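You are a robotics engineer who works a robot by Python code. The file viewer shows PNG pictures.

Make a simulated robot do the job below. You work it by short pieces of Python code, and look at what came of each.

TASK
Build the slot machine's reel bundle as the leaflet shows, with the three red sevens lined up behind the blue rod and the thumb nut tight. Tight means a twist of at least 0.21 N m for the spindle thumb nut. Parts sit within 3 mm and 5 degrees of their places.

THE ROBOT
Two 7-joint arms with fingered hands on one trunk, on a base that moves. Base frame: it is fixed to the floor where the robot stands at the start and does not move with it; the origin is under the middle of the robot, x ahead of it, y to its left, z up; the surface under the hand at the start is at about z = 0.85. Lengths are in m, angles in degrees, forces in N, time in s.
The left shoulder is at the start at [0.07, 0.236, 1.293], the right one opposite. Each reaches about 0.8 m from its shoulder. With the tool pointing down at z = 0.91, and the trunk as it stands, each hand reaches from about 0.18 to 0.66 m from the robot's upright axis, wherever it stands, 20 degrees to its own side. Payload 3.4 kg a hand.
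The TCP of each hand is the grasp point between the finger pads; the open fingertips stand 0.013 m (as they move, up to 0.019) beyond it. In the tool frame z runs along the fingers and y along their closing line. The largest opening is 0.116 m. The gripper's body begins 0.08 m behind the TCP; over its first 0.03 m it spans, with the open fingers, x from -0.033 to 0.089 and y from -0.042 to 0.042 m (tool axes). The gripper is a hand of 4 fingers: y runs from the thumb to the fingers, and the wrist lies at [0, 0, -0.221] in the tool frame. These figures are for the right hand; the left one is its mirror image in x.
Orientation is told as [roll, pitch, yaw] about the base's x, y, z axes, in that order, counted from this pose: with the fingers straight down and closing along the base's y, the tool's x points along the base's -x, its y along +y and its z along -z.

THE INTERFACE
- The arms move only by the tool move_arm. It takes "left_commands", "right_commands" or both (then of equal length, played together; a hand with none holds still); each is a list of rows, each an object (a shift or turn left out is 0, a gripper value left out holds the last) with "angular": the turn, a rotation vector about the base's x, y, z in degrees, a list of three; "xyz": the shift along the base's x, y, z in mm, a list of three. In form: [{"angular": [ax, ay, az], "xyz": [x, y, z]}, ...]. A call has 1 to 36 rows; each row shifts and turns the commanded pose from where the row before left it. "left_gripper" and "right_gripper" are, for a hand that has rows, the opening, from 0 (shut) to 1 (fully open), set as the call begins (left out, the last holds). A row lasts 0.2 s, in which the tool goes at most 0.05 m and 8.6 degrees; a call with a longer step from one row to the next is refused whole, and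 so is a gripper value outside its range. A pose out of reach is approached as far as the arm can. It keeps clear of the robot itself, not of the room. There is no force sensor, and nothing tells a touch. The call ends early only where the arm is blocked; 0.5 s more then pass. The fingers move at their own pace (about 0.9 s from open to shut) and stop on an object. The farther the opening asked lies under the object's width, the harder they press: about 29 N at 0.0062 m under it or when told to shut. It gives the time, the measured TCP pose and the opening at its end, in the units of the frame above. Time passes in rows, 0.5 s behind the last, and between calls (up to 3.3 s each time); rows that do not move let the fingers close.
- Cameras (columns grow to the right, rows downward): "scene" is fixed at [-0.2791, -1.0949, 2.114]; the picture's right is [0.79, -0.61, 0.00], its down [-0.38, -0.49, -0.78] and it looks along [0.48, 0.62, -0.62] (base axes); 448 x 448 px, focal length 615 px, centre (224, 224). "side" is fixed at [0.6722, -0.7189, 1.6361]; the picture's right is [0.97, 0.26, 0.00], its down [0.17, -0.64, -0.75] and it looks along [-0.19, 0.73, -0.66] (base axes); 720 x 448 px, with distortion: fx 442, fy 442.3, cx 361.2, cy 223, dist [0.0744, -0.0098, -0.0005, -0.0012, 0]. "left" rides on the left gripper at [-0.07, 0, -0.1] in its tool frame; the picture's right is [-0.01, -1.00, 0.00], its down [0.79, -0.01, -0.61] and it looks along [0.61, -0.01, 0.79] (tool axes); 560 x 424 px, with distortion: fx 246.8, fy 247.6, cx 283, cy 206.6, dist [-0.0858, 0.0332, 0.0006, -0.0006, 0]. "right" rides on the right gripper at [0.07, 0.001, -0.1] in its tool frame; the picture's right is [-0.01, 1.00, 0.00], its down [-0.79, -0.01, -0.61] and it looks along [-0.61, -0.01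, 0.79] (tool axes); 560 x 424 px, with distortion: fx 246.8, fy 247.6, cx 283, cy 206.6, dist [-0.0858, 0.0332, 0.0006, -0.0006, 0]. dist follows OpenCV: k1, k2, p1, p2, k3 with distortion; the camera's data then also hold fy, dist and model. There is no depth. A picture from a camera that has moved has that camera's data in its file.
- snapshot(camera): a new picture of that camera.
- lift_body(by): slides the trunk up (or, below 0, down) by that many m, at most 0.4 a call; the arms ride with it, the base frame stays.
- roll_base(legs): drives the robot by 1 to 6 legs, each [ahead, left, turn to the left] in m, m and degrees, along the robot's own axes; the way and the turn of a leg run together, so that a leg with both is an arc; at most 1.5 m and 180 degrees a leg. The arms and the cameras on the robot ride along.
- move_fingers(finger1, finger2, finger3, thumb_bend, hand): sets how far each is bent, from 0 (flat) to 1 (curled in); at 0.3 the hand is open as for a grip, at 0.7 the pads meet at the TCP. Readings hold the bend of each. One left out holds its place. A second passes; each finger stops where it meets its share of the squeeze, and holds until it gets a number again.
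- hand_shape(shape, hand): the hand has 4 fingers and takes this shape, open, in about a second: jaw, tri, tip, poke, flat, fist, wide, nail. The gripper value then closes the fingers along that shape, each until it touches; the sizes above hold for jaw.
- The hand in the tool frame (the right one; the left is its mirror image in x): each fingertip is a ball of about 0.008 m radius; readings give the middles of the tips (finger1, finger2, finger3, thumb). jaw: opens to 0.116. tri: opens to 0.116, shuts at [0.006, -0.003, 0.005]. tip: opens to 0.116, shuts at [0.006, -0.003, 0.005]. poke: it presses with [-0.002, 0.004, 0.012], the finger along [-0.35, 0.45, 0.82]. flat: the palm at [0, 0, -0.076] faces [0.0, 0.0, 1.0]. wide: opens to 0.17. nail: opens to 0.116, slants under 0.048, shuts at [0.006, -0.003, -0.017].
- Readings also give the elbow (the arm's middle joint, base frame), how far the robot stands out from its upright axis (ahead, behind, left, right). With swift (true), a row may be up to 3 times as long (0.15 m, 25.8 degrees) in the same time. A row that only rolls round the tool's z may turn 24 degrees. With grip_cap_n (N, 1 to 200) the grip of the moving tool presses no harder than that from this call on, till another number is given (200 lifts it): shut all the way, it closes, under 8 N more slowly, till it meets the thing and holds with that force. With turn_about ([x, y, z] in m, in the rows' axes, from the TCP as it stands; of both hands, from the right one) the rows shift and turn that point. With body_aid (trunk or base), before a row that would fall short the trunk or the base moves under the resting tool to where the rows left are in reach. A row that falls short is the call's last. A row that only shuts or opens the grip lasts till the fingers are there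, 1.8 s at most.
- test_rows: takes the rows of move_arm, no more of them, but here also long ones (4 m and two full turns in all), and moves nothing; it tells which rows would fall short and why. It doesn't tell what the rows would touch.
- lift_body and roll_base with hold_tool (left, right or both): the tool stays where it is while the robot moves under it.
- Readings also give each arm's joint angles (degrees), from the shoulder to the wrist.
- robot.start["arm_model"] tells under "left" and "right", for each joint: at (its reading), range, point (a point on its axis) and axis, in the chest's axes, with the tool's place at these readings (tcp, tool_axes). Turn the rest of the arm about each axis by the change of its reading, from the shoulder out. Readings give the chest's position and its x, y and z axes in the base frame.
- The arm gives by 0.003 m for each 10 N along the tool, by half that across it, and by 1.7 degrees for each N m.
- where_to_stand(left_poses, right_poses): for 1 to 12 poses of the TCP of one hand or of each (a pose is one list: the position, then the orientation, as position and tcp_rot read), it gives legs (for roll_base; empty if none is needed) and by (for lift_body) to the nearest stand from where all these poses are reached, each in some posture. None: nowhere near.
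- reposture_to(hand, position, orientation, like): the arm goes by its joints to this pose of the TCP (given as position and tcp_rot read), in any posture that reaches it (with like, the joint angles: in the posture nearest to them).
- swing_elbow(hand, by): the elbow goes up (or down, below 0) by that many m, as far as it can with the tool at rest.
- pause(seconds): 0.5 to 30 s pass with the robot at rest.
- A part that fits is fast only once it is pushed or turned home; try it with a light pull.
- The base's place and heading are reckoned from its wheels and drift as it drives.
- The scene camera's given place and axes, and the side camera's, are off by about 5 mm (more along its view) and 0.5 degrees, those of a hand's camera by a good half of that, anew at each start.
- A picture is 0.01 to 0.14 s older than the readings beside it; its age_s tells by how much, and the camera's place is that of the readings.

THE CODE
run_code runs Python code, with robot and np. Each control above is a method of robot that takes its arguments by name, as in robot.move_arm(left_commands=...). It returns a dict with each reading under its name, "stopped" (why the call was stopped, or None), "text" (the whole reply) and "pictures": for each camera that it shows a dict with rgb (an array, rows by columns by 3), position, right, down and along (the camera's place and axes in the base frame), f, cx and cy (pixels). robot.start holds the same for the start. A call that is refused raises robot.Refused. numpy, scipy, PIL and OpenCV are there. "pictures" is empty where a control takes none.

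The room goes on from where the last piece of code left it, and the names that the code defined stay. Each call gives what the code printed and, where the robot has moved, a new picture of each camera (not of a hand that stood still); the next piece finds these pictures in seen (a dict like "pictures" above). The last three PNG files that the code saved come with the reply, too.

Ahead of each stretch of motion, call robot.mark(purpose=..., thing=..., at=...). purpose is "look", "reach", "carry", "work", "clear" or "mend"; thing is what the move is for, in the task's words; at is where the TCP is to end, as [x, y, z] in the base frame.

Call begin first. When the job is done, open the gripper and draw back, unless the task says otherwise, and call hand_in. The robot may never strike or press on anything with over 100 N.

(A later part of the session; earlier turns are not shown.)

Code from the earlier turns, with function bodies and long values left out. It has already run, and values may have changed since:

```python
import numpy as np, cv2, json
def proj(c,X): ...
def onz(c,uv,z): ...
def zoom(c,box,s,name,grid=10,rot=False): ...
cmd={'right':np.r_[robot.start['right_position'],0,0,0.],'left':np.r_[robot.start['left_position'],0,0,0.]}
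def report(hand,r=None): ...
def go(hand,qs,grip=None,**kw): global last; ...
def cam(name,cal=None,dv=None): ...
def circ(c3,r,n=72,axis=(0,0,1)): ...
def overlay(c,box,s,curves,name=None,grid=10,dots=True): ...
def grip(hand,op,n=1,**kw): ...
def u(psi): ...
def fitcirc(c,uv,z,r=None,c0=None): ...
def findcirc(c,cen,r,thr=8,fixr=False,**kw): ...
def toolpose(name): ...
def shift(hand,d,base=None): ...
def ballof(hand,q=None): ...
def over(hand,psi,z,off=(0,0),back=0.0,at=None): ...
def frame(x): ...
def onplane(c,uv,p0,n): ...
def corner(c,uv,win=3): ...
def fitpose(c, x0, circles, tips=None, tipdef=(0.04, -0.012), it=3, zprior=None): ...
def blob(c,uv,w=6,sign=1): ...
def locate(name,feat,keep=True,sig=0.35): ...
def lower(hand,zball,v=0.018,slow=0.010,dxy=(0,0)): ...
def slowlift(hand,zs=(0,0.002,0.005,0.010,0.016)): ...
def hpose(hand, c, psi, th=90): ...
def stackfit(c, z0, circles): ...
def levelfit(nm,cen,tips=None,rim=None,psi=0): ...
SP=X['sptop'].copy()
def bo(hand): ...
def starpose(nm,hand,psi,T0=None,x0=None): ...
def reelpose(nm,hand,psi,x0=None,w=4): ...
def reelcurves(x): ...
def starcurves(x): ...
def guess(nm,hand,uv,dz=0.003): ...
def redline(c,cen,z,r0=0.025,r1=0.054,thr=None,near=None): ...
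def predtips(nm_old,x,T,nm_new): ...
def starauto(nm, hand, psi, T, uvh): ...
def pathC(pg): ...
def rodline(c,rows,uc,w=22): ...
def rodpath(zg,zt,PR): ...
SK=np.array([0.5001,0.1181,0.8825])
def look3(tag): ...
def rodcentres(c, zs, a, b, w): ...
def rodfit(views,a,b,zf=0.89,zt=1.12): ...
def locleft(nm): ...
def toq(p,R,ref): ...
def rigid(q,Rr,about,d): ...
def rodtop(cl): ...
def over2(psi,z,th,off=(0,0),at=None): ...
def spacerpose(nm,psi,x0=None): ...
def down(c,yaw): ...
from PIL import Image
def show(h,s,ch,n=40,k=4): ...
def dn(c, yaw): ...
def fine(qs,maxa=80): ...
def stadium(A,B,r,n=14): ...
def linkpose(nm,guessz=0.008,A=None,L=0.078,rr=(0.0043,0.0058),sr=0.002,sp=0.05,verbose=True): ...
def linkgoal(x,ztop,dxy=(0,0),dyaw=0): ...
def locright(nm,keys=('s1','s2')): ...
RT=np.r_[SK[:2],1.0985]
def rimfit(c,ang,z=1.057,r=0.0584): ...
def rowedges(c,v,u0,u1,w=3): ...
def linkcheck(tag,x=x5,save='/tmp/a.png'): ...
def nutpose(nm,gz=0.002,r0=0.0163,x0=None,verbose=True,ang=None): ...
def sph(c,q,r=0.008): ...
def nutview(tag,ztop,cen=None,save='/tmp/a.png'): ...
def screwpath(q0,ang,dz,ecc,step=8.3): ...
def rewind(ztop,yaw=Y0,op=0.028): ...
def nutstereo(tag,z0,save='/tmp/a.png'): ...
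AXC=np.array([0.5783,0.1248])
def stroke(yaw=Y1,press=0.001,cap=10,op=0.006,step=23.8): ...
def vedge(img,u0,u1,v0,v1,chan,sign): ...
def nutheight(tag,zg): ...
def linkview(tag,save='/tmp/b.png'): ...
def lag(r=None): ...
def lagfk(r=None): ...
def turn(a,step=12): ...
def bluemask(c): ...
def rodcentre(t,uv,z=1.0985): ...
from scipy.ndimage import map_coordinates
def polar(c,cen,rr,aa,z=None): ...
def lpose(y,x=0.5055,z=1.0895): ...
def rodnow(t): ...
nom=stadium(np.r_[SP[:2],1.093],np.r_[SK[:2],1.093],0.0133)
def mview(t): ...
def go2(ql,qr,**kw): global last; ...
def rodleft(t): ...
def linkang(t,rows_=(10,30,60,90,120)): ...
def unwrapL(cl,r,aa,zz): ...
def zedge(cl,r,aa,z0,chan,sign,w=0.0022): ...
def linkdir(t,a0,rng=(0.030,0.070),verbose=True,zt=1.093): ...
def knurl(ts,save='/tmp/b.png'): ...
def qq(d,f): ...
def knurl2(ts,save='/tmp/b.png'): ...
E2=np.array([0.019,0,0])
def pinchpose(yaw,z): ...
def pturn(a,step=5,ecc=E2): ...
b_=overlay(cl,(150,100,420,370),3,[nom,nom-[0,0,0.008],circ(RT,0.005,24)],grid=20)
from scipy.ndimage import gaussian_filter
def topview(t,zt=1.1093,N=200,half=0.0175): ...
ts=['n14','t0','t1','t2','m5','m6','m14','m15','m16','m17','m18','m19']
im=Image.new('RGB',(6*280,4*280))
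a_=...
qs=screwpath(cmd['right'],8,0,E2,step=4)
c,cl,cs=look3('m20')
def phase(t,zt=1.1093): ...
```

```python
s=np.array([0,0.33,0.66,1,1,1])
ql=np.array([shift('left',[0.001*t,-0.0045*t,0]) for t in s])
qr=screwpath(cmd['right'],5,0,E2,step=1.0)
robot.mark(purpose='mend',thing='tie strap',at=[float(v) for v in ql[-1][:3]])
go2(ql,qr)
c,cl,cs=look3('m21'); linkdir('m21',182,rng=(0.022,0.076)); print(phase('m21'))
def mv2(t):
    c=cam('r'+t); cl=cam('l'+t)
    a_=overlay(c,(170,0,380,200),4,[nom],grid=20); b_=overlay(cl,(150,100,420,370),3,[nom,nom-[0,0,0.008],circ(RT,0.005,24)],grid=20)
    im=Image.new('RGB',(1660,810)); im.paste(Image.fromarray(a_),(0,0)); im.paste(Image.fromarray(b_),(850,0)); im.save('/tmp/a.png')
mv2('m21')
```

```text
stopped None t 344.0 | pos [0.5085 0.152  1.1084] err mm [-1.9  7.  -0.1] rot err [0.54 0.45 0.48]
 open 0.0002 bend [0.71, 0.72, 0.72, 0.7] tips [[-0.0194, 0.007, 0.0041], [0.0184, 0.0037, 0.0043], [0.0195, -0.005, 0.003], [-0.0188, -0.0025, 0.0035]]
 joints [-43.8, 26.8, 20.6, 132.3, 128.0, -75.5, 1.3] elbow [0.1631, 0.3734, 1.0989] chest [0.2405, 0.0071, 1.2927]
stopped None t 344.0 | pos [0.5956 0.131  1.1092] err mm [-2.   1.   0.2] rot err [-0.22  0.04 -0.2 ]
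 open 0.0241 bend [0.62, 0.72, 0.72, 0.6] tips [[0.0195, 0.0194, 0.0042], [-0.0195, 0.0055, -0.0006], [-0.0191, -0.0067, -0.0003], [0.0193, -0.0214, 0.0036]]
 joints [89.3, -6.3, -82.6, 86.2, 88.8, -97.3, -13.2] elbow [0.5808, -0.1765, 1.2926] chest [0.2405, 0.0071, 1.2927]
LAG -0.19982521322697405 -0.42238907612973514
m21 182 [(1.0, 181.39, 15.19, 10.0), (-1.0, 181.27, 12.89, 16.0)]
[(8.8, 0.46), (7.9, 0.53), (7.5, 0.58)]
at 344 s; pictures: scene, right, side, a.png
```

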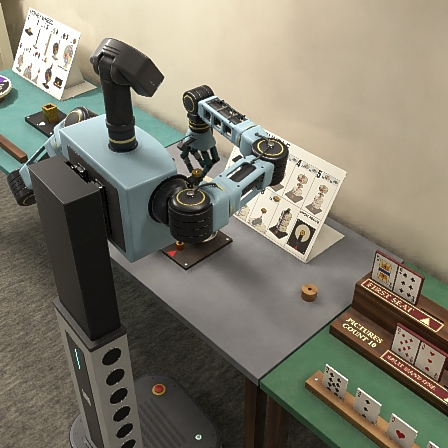

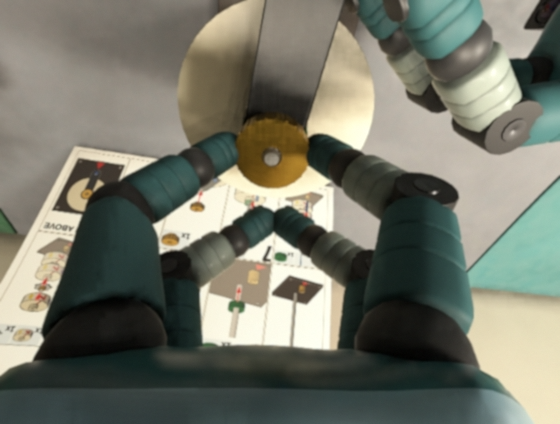

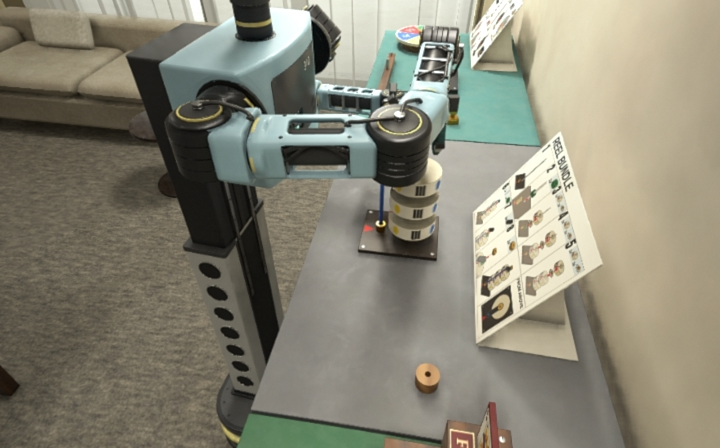

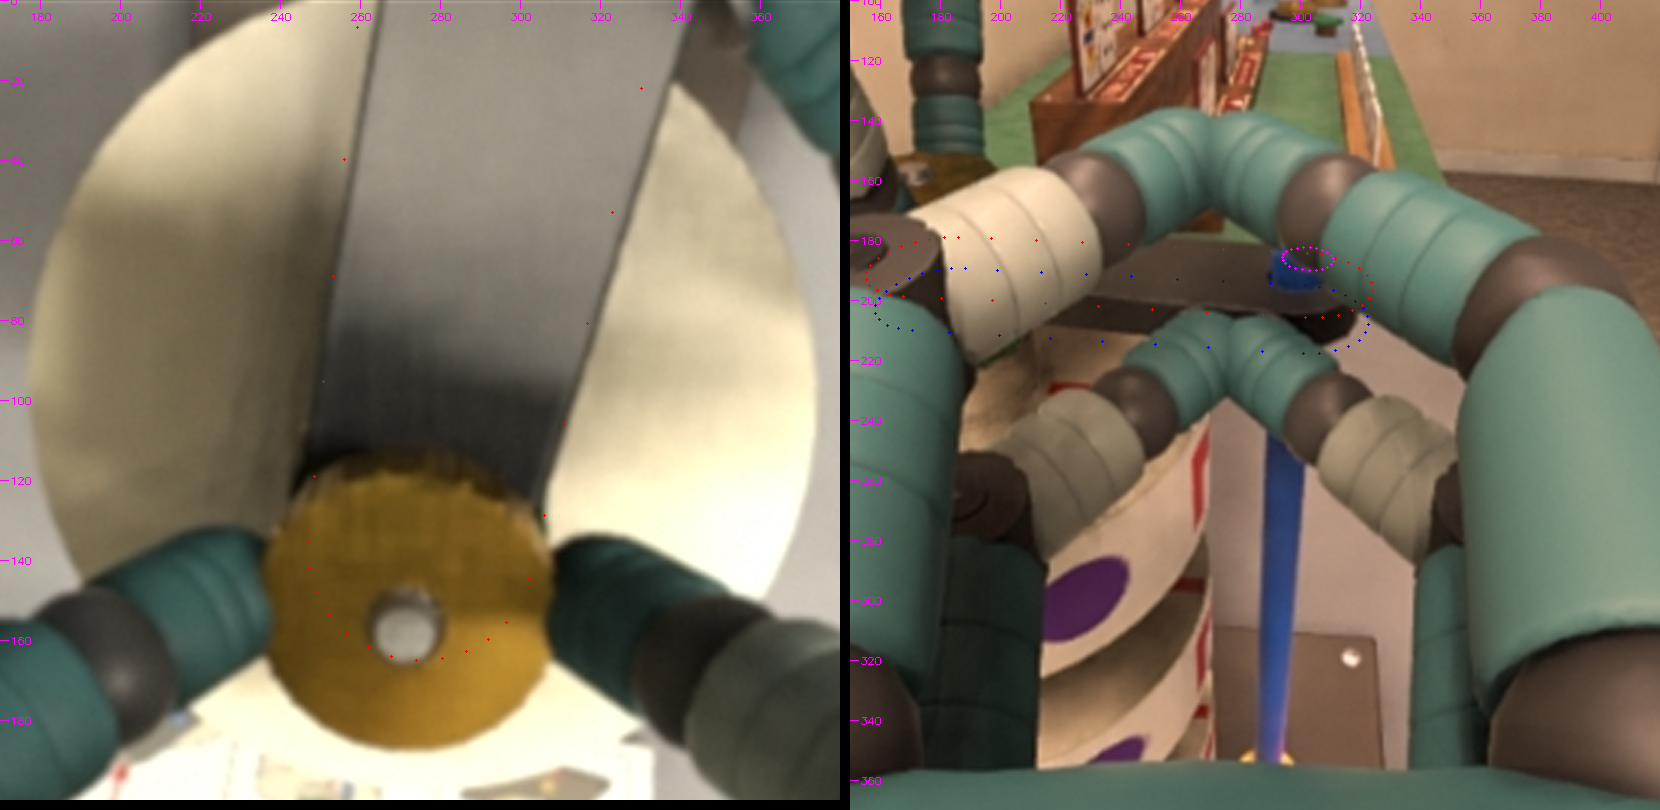

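```python
s=np.array([0,0.25,0.5,0.75,1,1])
ql=np.array([shift('left',[0.0003*t,-0.0045*t,0]) for t in s])
qr=screwpath(cmd['right'],4,0,E2,step=0.8)
go2(ql,qr)
c,cl,cs=look3('m22'); linkdir('m22',184,rng=(0.022,0.076)); print(phase('m22')); mv2('m22')
```

```text
stopped None t 345.7 | pos [0.5085 0.1486 1.1079] err mm [-2.2  8.1 -0.6] rot err [0.54 0.49 0.28]
 open 0.0002 bend [0.71, 0.72, 0.72, 0.7] tips [[-0.0194, 0.007, 0.0041], [0.0184, 0.0037, 0.0043], [0.0195, -0.005, 0.003], [-0.0188, -0.0025, 0.0035]]
 joints [-43.7, 26.8, 19.9, 132.8, 127.4, -74.9, 1.5] elbow [0.1654, 0.3695, 1.0998] chest [0.2402, 0.0066, 1.2927]
stopped None t 345.7 | pos [0.5958 0.1327 1.1087] err mm [-1.4  1.4 -0.3] rot err [-0.2   0.25 -0.2 ]
 open 0.0243 bend [0.62, 0.73, 0.72, 0.6] tips [[0.0195, 0.0194, 0.0042], [-0.0195, 0.0055, -0.0006], [-0.0191, -0.0067, -0.0003], [0.0193, -0.0214, 0.0036]]
 joints [89.2, -6.7, -82.6, 85.6, 88.7, -97.4, -17.6] elbow [0.5789, -0.172, 1.2936] chest [0.2402, 0.0066, 1.2927]
LAG -0.19973769291649113 -0.23030709212449507
m22 184 [(1.0, 183.97, 16.5, 9.0), (-1.0, 184.53, 11.48, 16.0)]
[(12.1, 0.53), (12.2, 0.57), (11.1, 0.65)]
at 346 s; pictures: scene, right, left, side, a.png
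```

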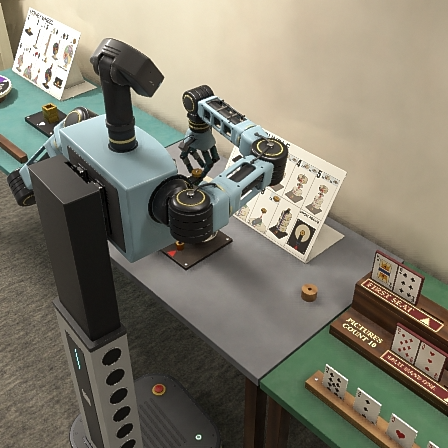

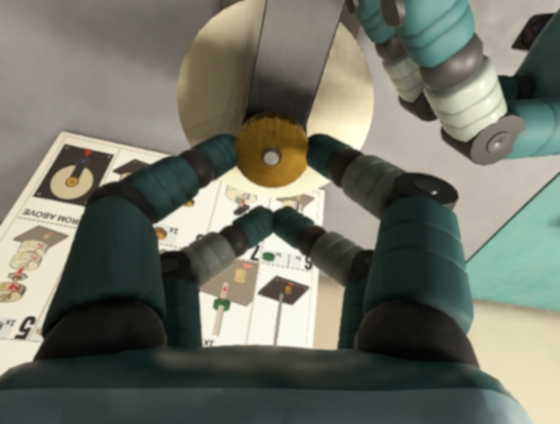

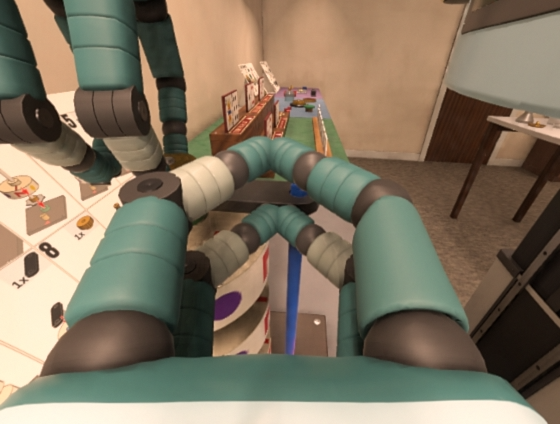

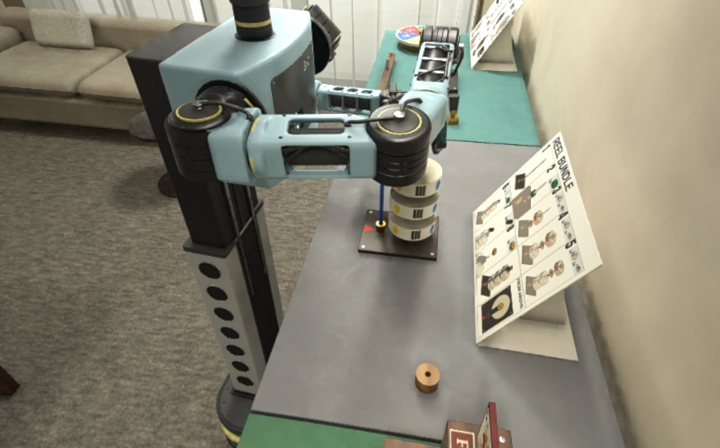

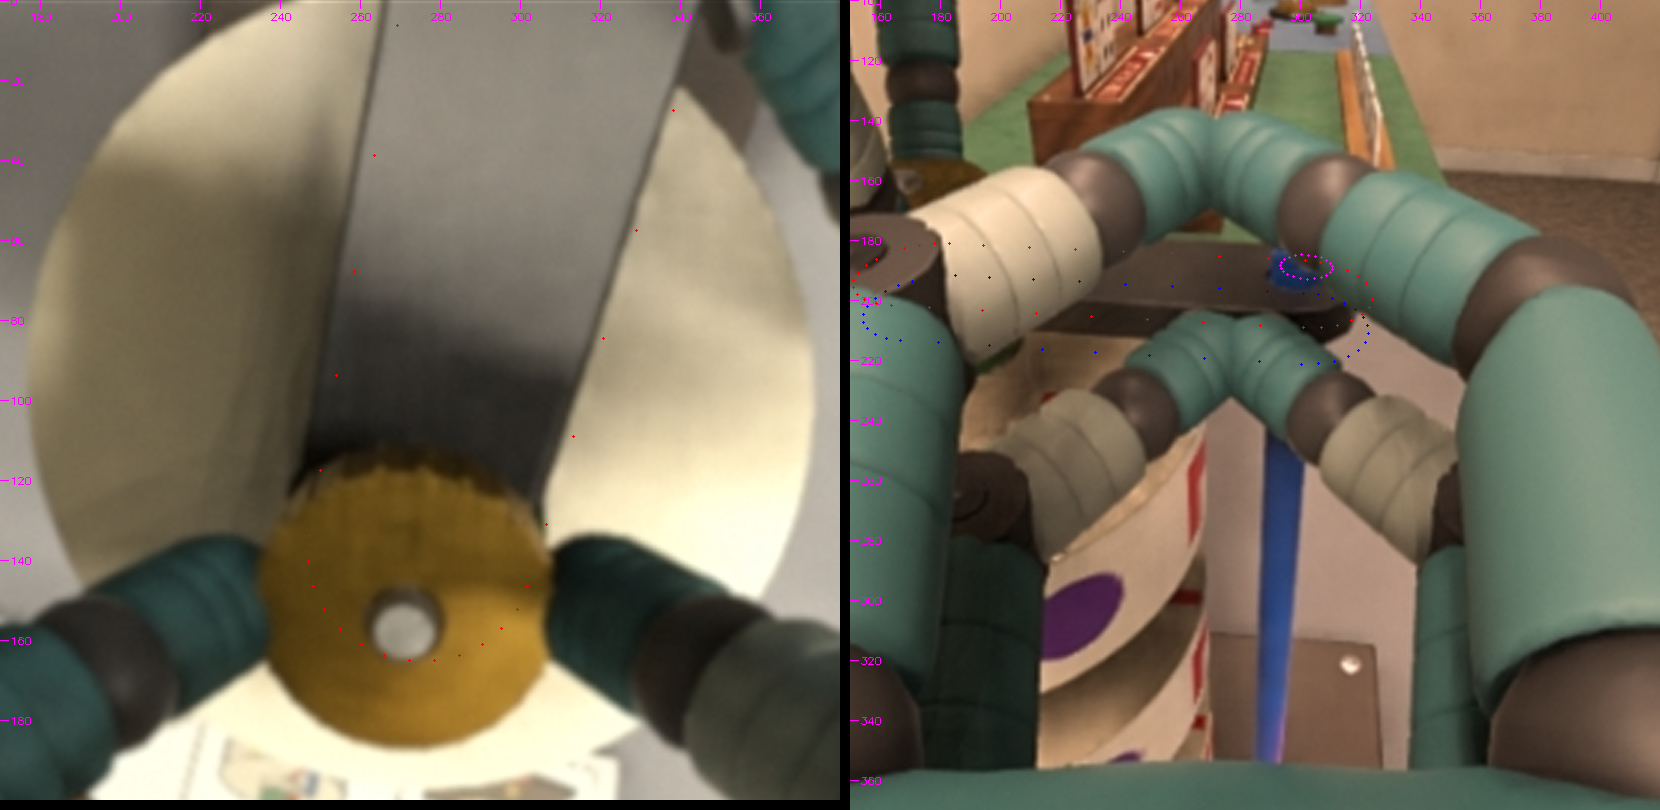

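```python
s=np.array([0,0.33,0.66,1,1])
ql=np.array([shift('left',[0.0003*t,-0.0035*t,0]) for t in s])
qr=screwpath(cmd['right'],3,0,E2,step=0.76)
go2(ql,qr)
c,cl,cs=look3('m23'); linkdir('m23',186,rng=(0.022,0.076)); print(phase('m23')); mv2('m23')
a_=zoom(cam('Spreroll'),(350,140,455,265),6,None); b_=zoom(cam('Sm23'),(350,140,455,265),6,None)
im=Image.new('RGB',(1270,750)); im.paste(Image.fromarray(a_),(0,0)); im.paste(Image.fromarray(b_),(640,0)); im.save('/tmp/b.png')
```

```text
stopped None t 347.1 | pos [0.5089 0.143  1.1082] err mm [-2.1  6.  -0.3] rot err [0.72 0.63 0.37]
 open 0.0002 bend [0.71, 0.72, 0.71, 0.7] tips [[-0.0194, 0.007, 0.0041], [0.0194, 0.0028, 0.0035], [0.0192, -0.0063, 0.0031], [-0.0188, -0.0025, 0.0035]]
 joints [-43.4, 26.7, 19.1, 133.0, 126.9, -74.4, 1.7] elbow [0.1646, 0.3711, 1.0992] chest [0.2416, 0.0076, 1.2924]
stopped None t 347.1 | pos [0.5944 0.1337 1.1082] err mm [-2.4  1.5 -0.8] rot err [-0.26  0.11 -0.1 ]
 open 0.0243 bend [0.62, 0.73, 0.72, 0.6] tips [[0.0195, 0.0194, 0.0042], [-0.0195, 0.0055, -0.0006], [-0.019, -0.0064, 0.0002], [0.0193, -0.0214, 0.0036]]
 joints [89.2, -7.0, -82.5, 85.5, 88.7, -97.5, -20.5] elbow [0.5786, -0.1742, 1.2931] chest [0.2416, 0.0076, 1.2924]
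LAG -0.09965073107160977 -0.13069902306596218
m23 186 [(1.0, 187.84, 17.48, 15.0), (-1.0, 187.95, 10.48, 16.0)]
[(0.2, 0.59), (1.6, 0.58), (14.8, 0.71)]
at 347 s; pictures: scene, right, left, side, a.png, b.png
```

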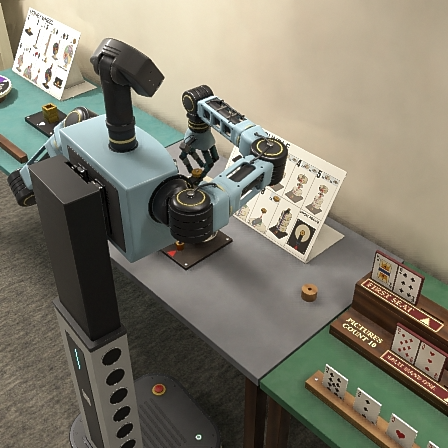

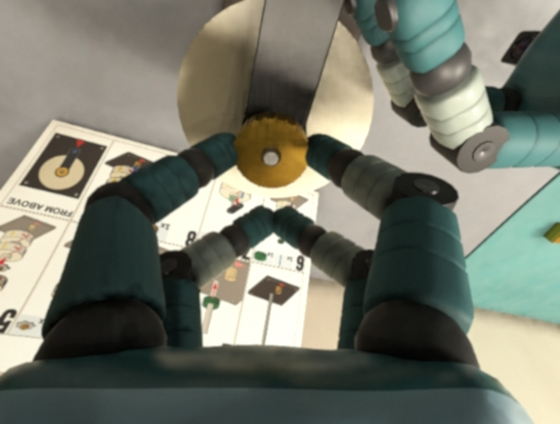

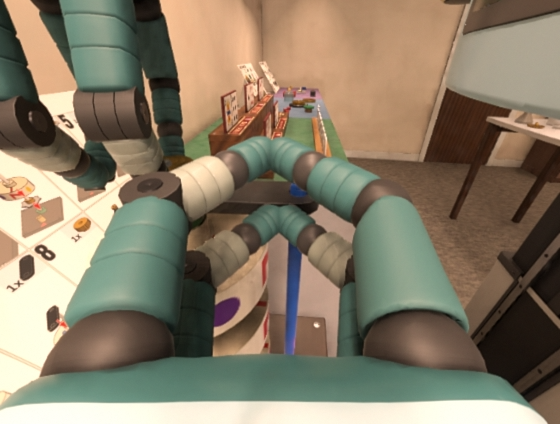

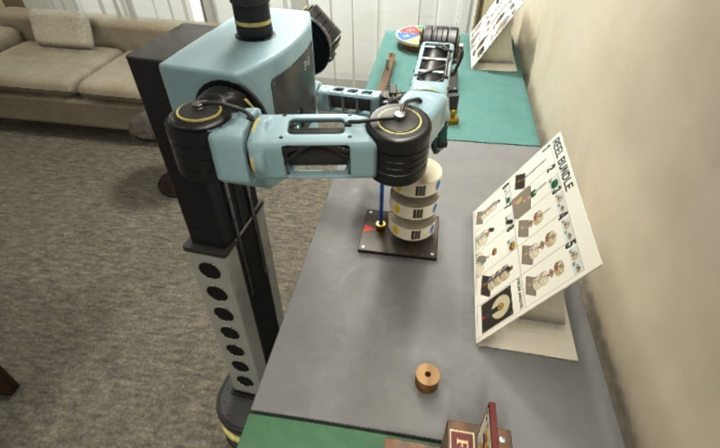

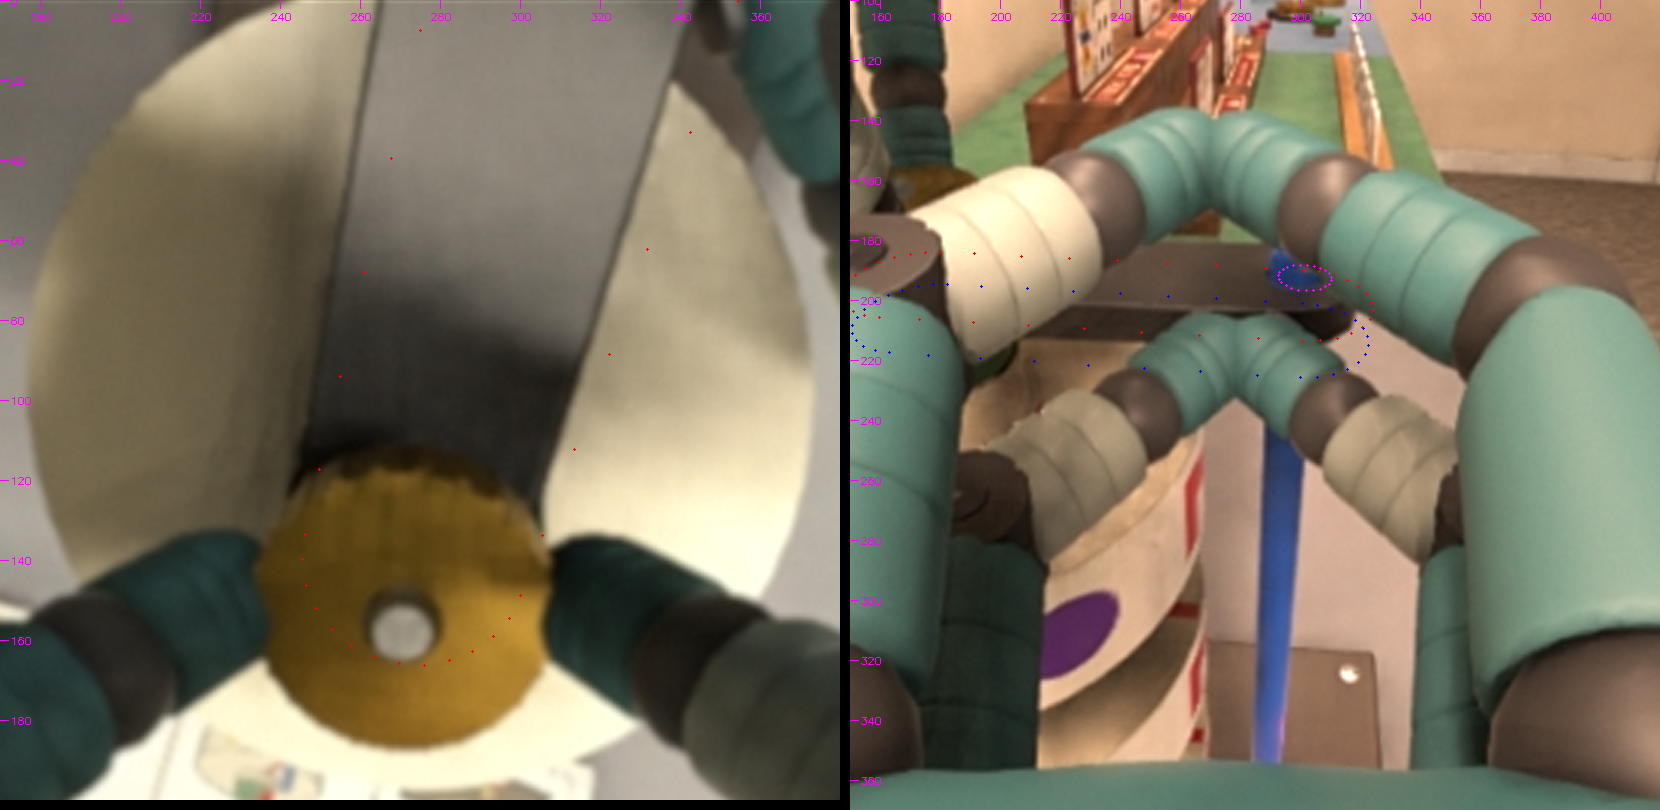

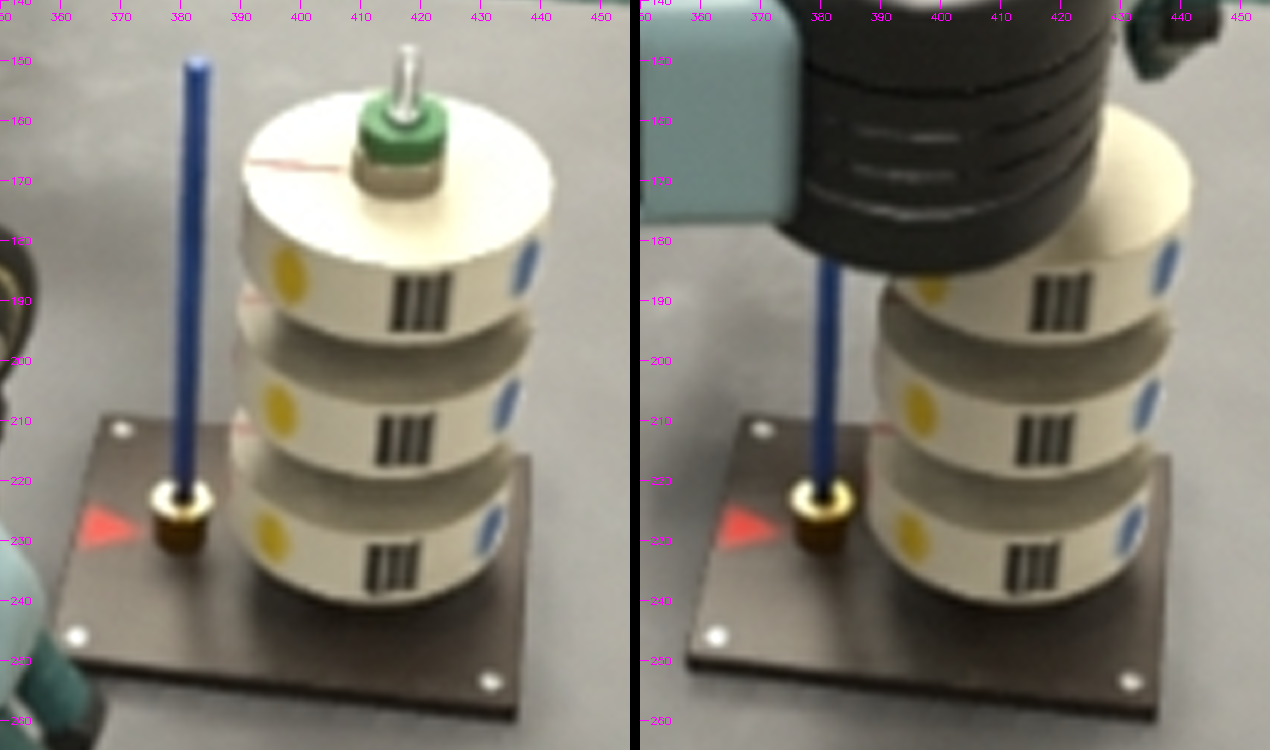

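```python
qr=screwpath(cmd['right'],-20,0,E2,step=4); s=np.clip(np.arange(len(qr))/2,0,1)
ql=np.array([shift('left',[0,0.004*t,0]) for t in s])
robot.mark(purpose='work',thing='thumb nut',at=[float(v) for v in qr[-1][:3]])
go2(ql,qr)
c,cl,cs=look3('m24'); linkdir('m24',186,rng=(0.022,0.076)); print(phase('m24')); mv2('m24')
```

```text
stopped None t 348.8 | pos [0.5099 0.1457 1.1079] err mm [-1.1  4.7 -0.6] rot err [0.24 0.45 0.38]
 open 0.0002 bend [0.71, 0.72, 0.71, 0.7] tips [[-0.0194, 0.007, 0.0041], [0.0194, 0.0028, 0.0035], [0.0192, -0.0063, 0.0031], [-0.0188, -0.0025, 0.0035]]
 joints [-43.3, 26.6, 19.5, 132.9, 127.5, -74.7, 1.7] elbow [0.168, 0.3697, 1.0975] chest [0.2426, 0.0057, 1.2901]
stopped None t 348.8 | pos [0.5972 0.1277 1.1093] err mm [-1.1  1.9  0.3] rot err [0.09 0.11 0.3 ]
 open 0.0244 bend [0.62, 0.73, 0.72, 0.6] tips [[0.0192, 0.0206, 0.0043], [-0.0195, 0.0055, -0.0006], [-0.019, -0.0064, 0.0002], [0.0171, -0.0207, 0.004]]
 joints [90.0, -5.6, -82.9, 86.7, 89.5, -96.9, -1.0] elbow [0.5808, -0.1785, 1.2947] chest [0.2426, 0.0057, 1.2901]
LAG 0.2999125812286351 0.26420152244917733
m24 186 [(1.0, 189.47, 17.51, 12.0), (-1.0, 187.48, 10.81, 15.0)]
[(13.9, 0.46), (14.5, 0.72), (13.0, 0.72)]
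at 349 s; pictures: scene, right, side, a.png
```

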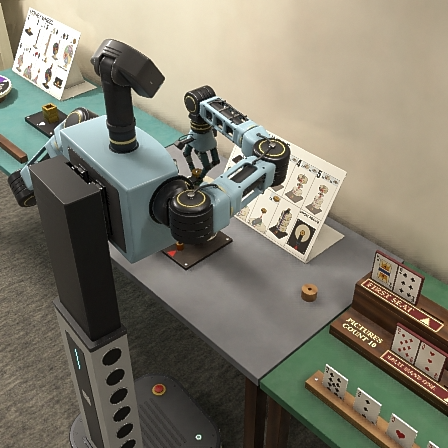

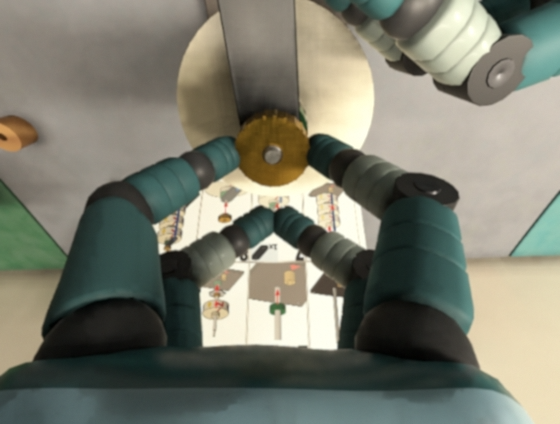

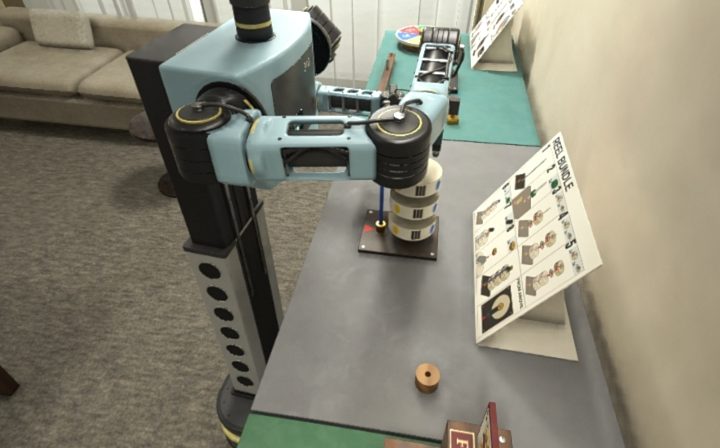

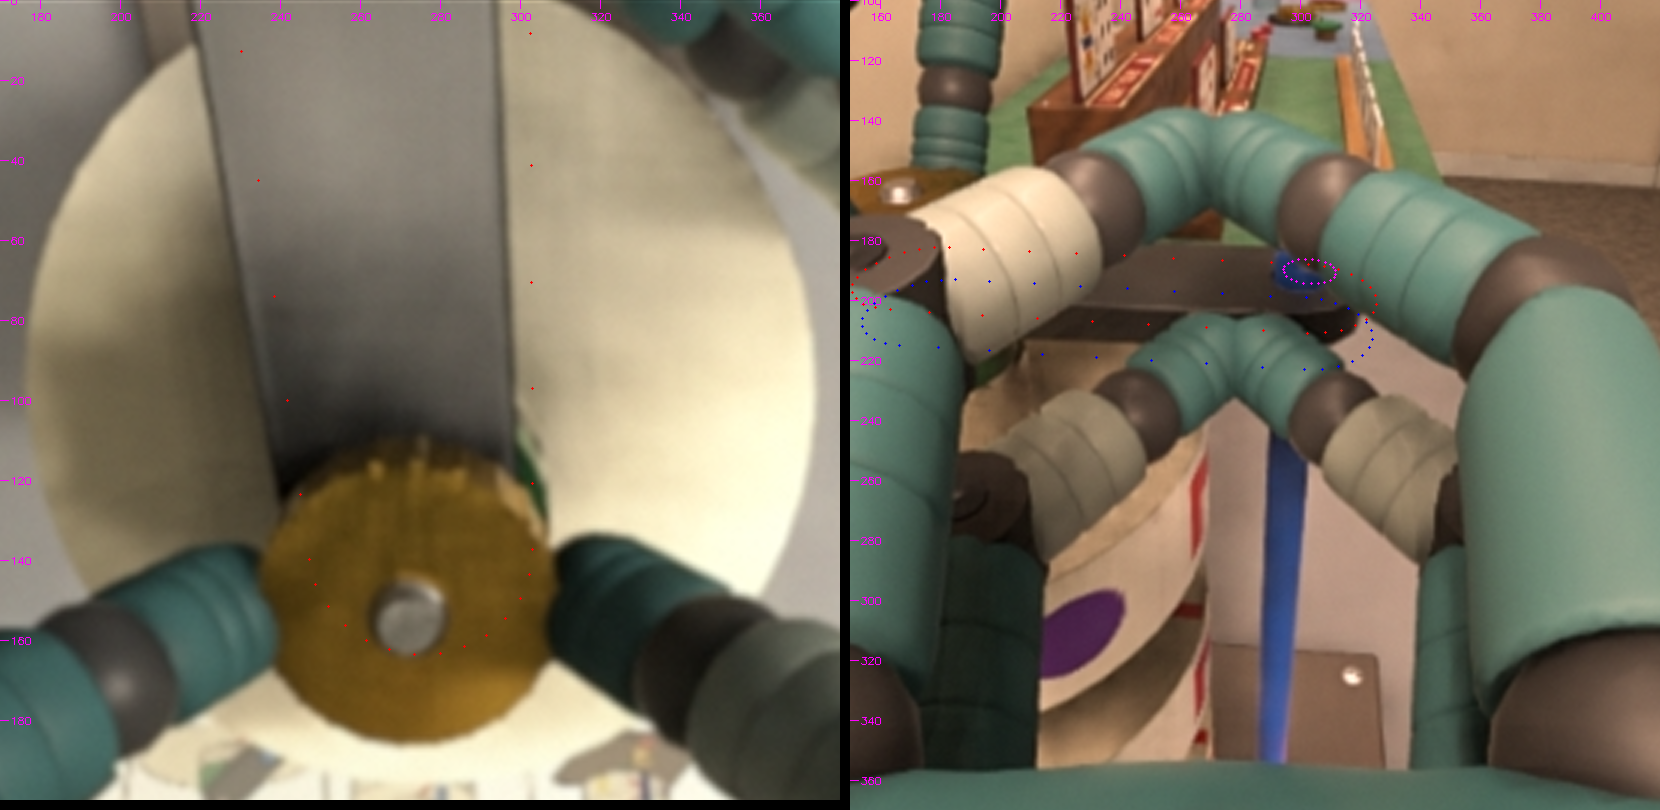

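```python
q0=cmd['right'].copy(); l0=cmd['left'].copy()
g=np.r_[AXC,1.1099,162,0,180]
m1_=pinchpose(175,1.1096); m2_=pinchpose(167,1.1099); m2_[:2]=0.6*m2_[:2]+0.4*AXC
qr=np.array([q0,q0,m1_,m2_,g]); ql=np.array([l0,l0]+[shift('left',[0,0.002,0])]*3)
robot.mark(purpose='work',thing='thumb nut',at=[float(v) for v in g[:3]])
go2(ql,qr,right_gripper=0.042/0.116)
c,cl,cs=look3('m25'); linkdir('m25',187,rng=(0.022,0.076)); print(phase('m25'))
p,R=toolpose('rm25'); hc=findcirc(c,np.r_[SP[:2],1.1093],0.004,thr=4,w=4,chan=(1,0,-1),pol=1,fixr=True); print('nut in tool',(hc[0]-p)@R)
mv2('m25')
```

```text
stopped None t 350.8 | pos [0.5103 0.1456 1.1081] err mm [-0.7  2.6 -0.4] rot err [0.15 0.36 0.08]
 open 0.0002 bend [0.71, 0.72, 0.71, 0.7] tips [[-0.0194, 0.007, 0.0041], [0.0194, 0.0028, 0.0035], [0.0192, -0.0063, 0.0031], [-0.0188, -0.0025, 0.0035]]
 joints [-43.3, 26.6, 19.7, 132.7, 127.7, -74.9, 1.5] elbow [0.168, 0.3697, 1.0975] chest [0.2421, 0.0041, 1.2899]
stopped None t 350.8 | pos [0.5763 0.1252 1.1108] err mm [-2.   0.4  0.9] rot err [-0.16 -0.16  0.1 ]
 open 0.0415 bend [0.55, 0.55, 0.56, 0.56] tips [[0.0189, 0.0292, 0.0048], [-0.0194, 0.0292, 0.0051], [-0.0198, -0.0279, 0.0052], [0.019, -0.0293, 0.0053]]
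 joints [89.5, -5.5, -82.4, 91.1, 89.4, -97.6, 24.6] elbow [0.5827, -0.1792, 1.2922] chest [0.2421, 0.0041, 1.2899]
LAG 0.09982534015094732 -0.08902441723517529
m25 187 [(1.0, 187.84, 16.22, 21.0), (-1.0, 186.31, 11.3, 12.0)]
[(0.5, 0.18), (1.8, 0.56), (13.6, 0.59)]
nut in tool [-0.0012  0.0015  0.0004]
at 351 s; pictures: scene, right, side, a.png
```

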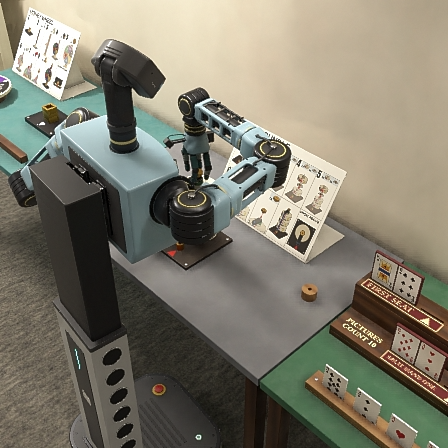

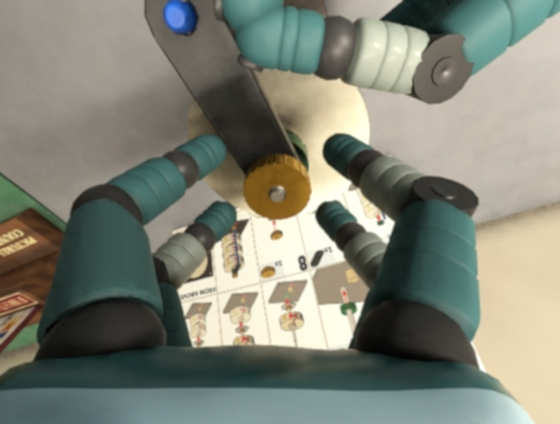

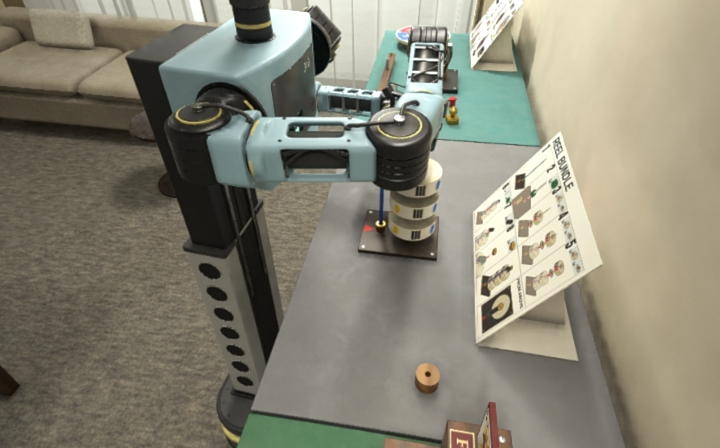

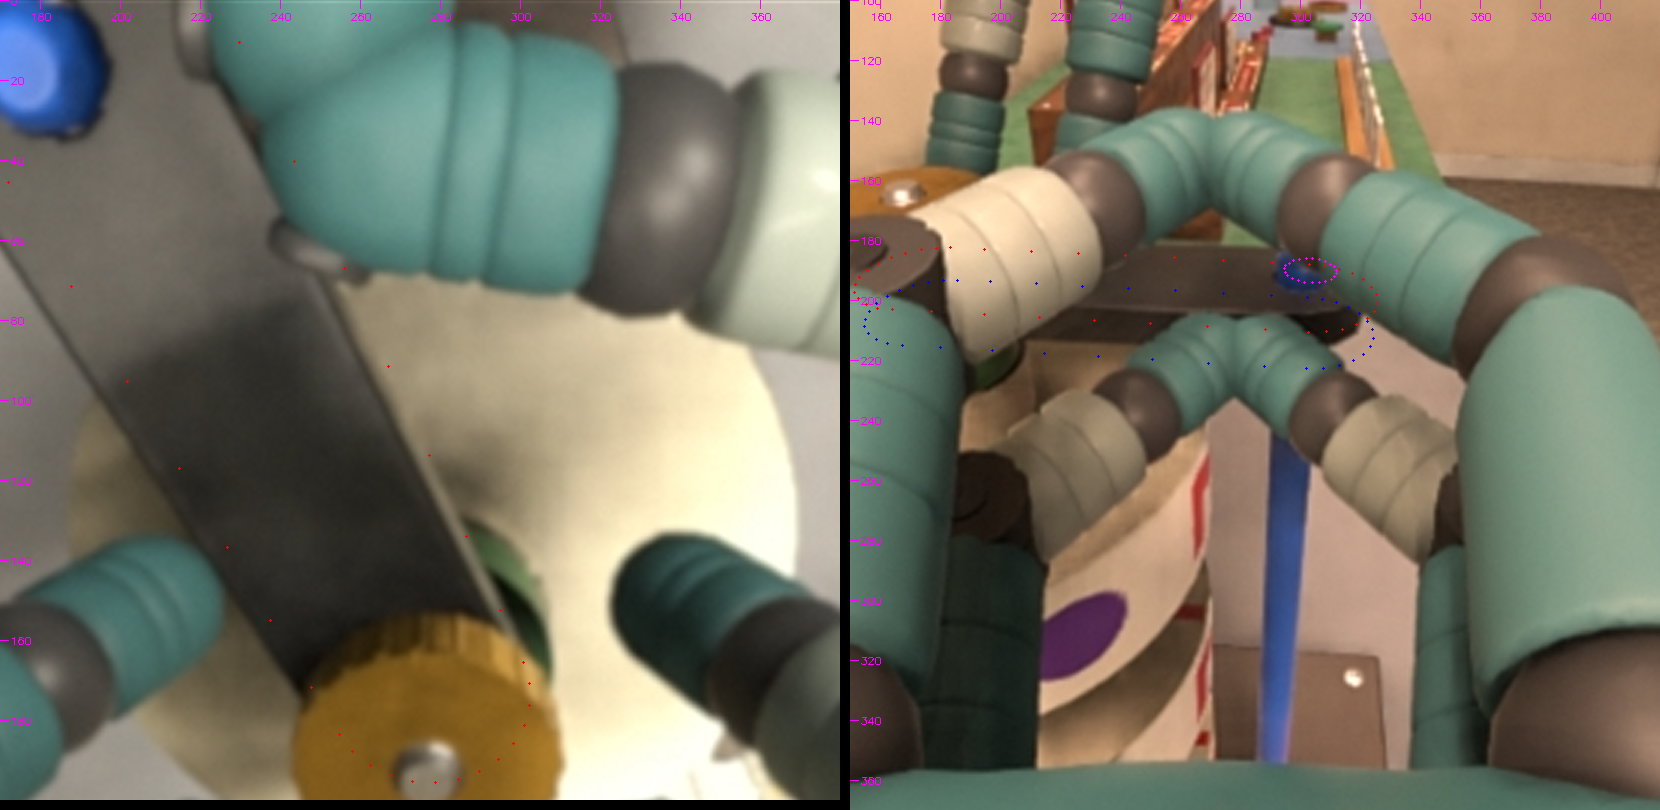

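```python
def status(t,a0=187):
    c=cam('r'+t); hc=findcirc(c,np.r_[SP[:2],1.1093],0.004,thr=4,w=5,chan=(1,0,-1),pol=1,fixr=True)[0]; off=hc[:2]-SP[:2]
    o=linkdir(t,a0,rng=(0.022,0.076),verbose=False); lat_=np.cross([0,0,1.],u(a0))[:2]
    s_='%s stud seen at %s'%(t,np.round(off*1000,1))
    if len(o)==2: s_+=' | strap dir %s, side offset at r=50 rel. stud %.2f mm'%([float(v[1]) for v in o],(o[0][2]-o[1][2])/2-off@lat_*1000)
    m_=bluemask(c); k=(m_>0.1); k[170:]=False
    from scipy.ndimage import label
    lb,n_=label(k); q=proj(c,RT)[0]; best=None
    for i in range(1,n_+1):
        yy,xx=np.nonzero(lb==i)
        if len(xx)>150 and yy.min()>0 and np.hypot(xx.mean()-q[0],yy.mean()-q[1])<45: best=(xx.mean(),yy.mean())
    if best is not None: s_+=' | rod top off %s'%np.round((onz(c,[best],1.0955)[0][:2]-SK[:2]-off)*1000,1)
    print(s_)
for t,a0 in (('t0',179),('t2',176),('m2',177),('m13',178),('m14',178),('m22',184),('m23',188),('m24',187),('m25',187)): status(t,a0)
c=cam('rm25'); overlay(c,(130,0,330,230),4,[nom,np.r_[circ(RT,0.005,24),circ(RT-[0,0,0.0055],0.005,24)],circ(np.r_[SP[:2],1.1093],0.0158,48),circ(np.r_[SP[:2],1.057],0.058,90)],'/tmp/a.png',grid=20);
```

```text
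t0 stud seen at [ 0.6 -1.1] | strap dir [178.9, 177.96], side offset at r=50 rel. stud 0.48 mm | rod top off [0.7 8.2]
t2 stud seen at [ 0.1 -0.6] | strap dir [175.92, 175.88], side offset at r=50 rel. stud 1.34 mm | rod top off [ 0.8 12.5]
m2 stud seen at [ 0.5 -0.1] | strap dir [176.55, 176.45], side offset at r=50 rel. stud 0.93 mm | rod top off [ 0.9 11.7]
m13 stud seen at [ 0.4 -0.1] | strap dir [178.64, 178.48], side offset at r=50 rel. stud 1.78 mm | rod top off [0.1 9.7]
m14 stud seen at [ 0.3 -0.1] | strap dir [178.92, 178.39], side offset at r=50 rel. stud 1.82 mm | rod top off [0.1 9.6]
m22 stud seen at [ 0.8 -0.9] | strap dir [183.97, 184.53], side offset at r=50 rel. stud 1.52 mm
m23 stud seen at [ 0.2 -0.7] | strap dir [188.12, 187.98], side offset at r=50 rel. stud 1.11 mm
m24 stud seen at [ 0.8 -0.9] | strap dir [189.13, 187.53], side offset at r=50 rel. stud 1.51 mm
m25 stud seen at [ 0.9 -0.1] | strap dir [187.84, 186.31], side offset at r=50 rel. stud 2.23 mm
at 351 s; pictures: a.png
```

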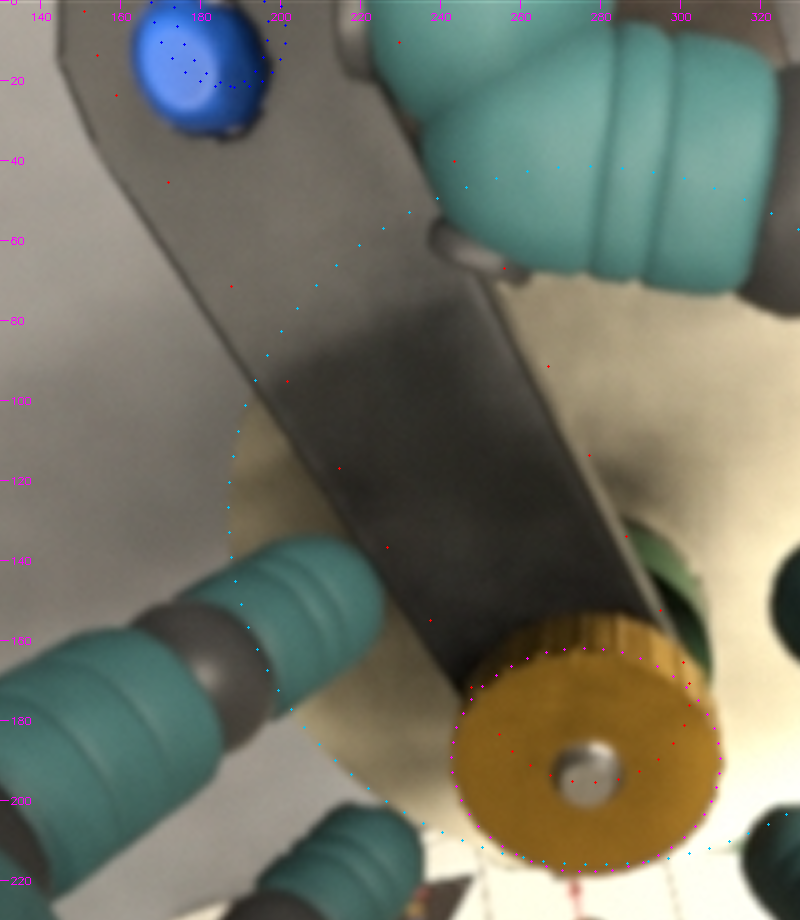

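```python
q1=shift('right',[0.0014,0.0005,0])
go2(np.array([cmd['left'],shift('left',[0,0.0045,0])]),np.array([cmd['right'],q1]))
robot.mark(purpose='work',thing='thumb nut',at=[float(v) for v in q1[:3]])
grip('right',0.006,n=1,grip_cap_n=10); print('LAG',lag(),lagfk())
c,cl,cs=look3('m26'); print(phase('m26'))
turn(-20,step=7); print('LAG',lag(),lagfk())
c,cl,cs=look3('m27'); print(phase('m27')); status('m26'); status('m27',186); knurl2(['m25','m26','m27'])
```

```text
stopped None t 351.5 | pos [0.5095 0.147  1.1088] err mm [-1.5 -0.5  0.3] rot err [-0.05  0.33  0.28]
 open 0.0002 bend [0.71, 0.72, 0.72, 0.7] tips [[-0.0194, 0.007, 0.0041], [0.0188, 0.0034, 0.0037], [0.0184, -0.0051, 0.0044], [-0.0188, -0.0025, 0.0035]]
 joints [-43.6, 26.5, 20.5, 132.4, 128.4, -75.7, 1.4] elbow [0.1633, 0.3689, 1.0945] chest [0.2419, 0.0036, 1.2904]
stopped None t 351.5 | pos [0.5773 0.1258 1.1091] err mm [-2.4  0.5 -0.8] rot err [-0.13 -0.06  0.1 ]
 open 0.0415 bend [0.55, 0.55, 0.56, 0.56] tips [[0.0189, 0.0292, 0.0048], [-0.0194, 0.0292, 0.0051], [-0.0198, -0.0279, 0.0052], [0.019, -0.0293, 0.0053]]
 joints [89.5, -5.8, -82.5, 90.4, 89.3, -97.5, 24.1] elbow [0.5796, -0.1792, 1.2917] chest [0.2419, 0.0036, 1.2904]
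LAG 0.09991268276785478 0.005213444075359253
stopped None t 353.6 | pos [0.5773 0.1254 1.109 ] err mm [-2.4  0.1 -0.9] rot err [-0.13 -0.06  0.2 ]
 open 0.0095 bend [0.68, 0.68, 0.69, 0.67] tips [[0.02, 0.0113, 0.0034], [-0.0185, 0.0109, 0.0025], [-0.0187, -0.0101, 0.0036], [0.0193, -0.0097, 0.0041]]
 joints [89.4, -5.8, -82.5, 90.4, 89.3, -97.5, 24.0] elbow [0.5796, -0.1792, 1.2917] chest [0.2419, 0.0034, 1.2904]
LAG 0.19991263199827472 0.10515161008654919
[(12.5, 0.45), (10.6, 0.52), (14.7, 0.49)]
stopped None t 354.7 | pos [0.5777 0.1262 1.109 ] err mm [-2.   0.9 -0.9] rot err [-0.12 -0.16  0.7 ]
 open 0.0078 bend [0.7, 0.69, 0.7, 0.68] tips [[0.0189, 0.0096, 0.0029], [-0.0186, 0.0094, 0.0028], [-0.0186, -0.0077, 0.0031], [0.0196, -0.0095, 0.0035]]
 joints [89.0, -5.9, -82.6, 90.4, 88.8, -97.5, 43.5] elbow [0.5796, -0.1792, 1.2917] chest [0.2427, 0.0028, 1.292]
LAG 0.6999992892223676 0.641052299514315
[(8.1, 0.21), (7.4, 0.5), (6.2, 0.31)]
m26 stud seen at [0.6 0.4] | strap dir [187.71, 186.16], side offset at r=50 rel. stud 2.14 mm
m27 stud seen at [ 0.1 -0.4] | strap dir [186.77, 184.04], side offset at r=50 rel. stud 2.00 mm | rod top off [ 1.  -1.6]
m25 [ 0.9 -0.1]
m26 [0.6 0.4]
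m27 [ 0.1 -0.4]
at 355 s; pictures: scene, right, left, side, b.png
```

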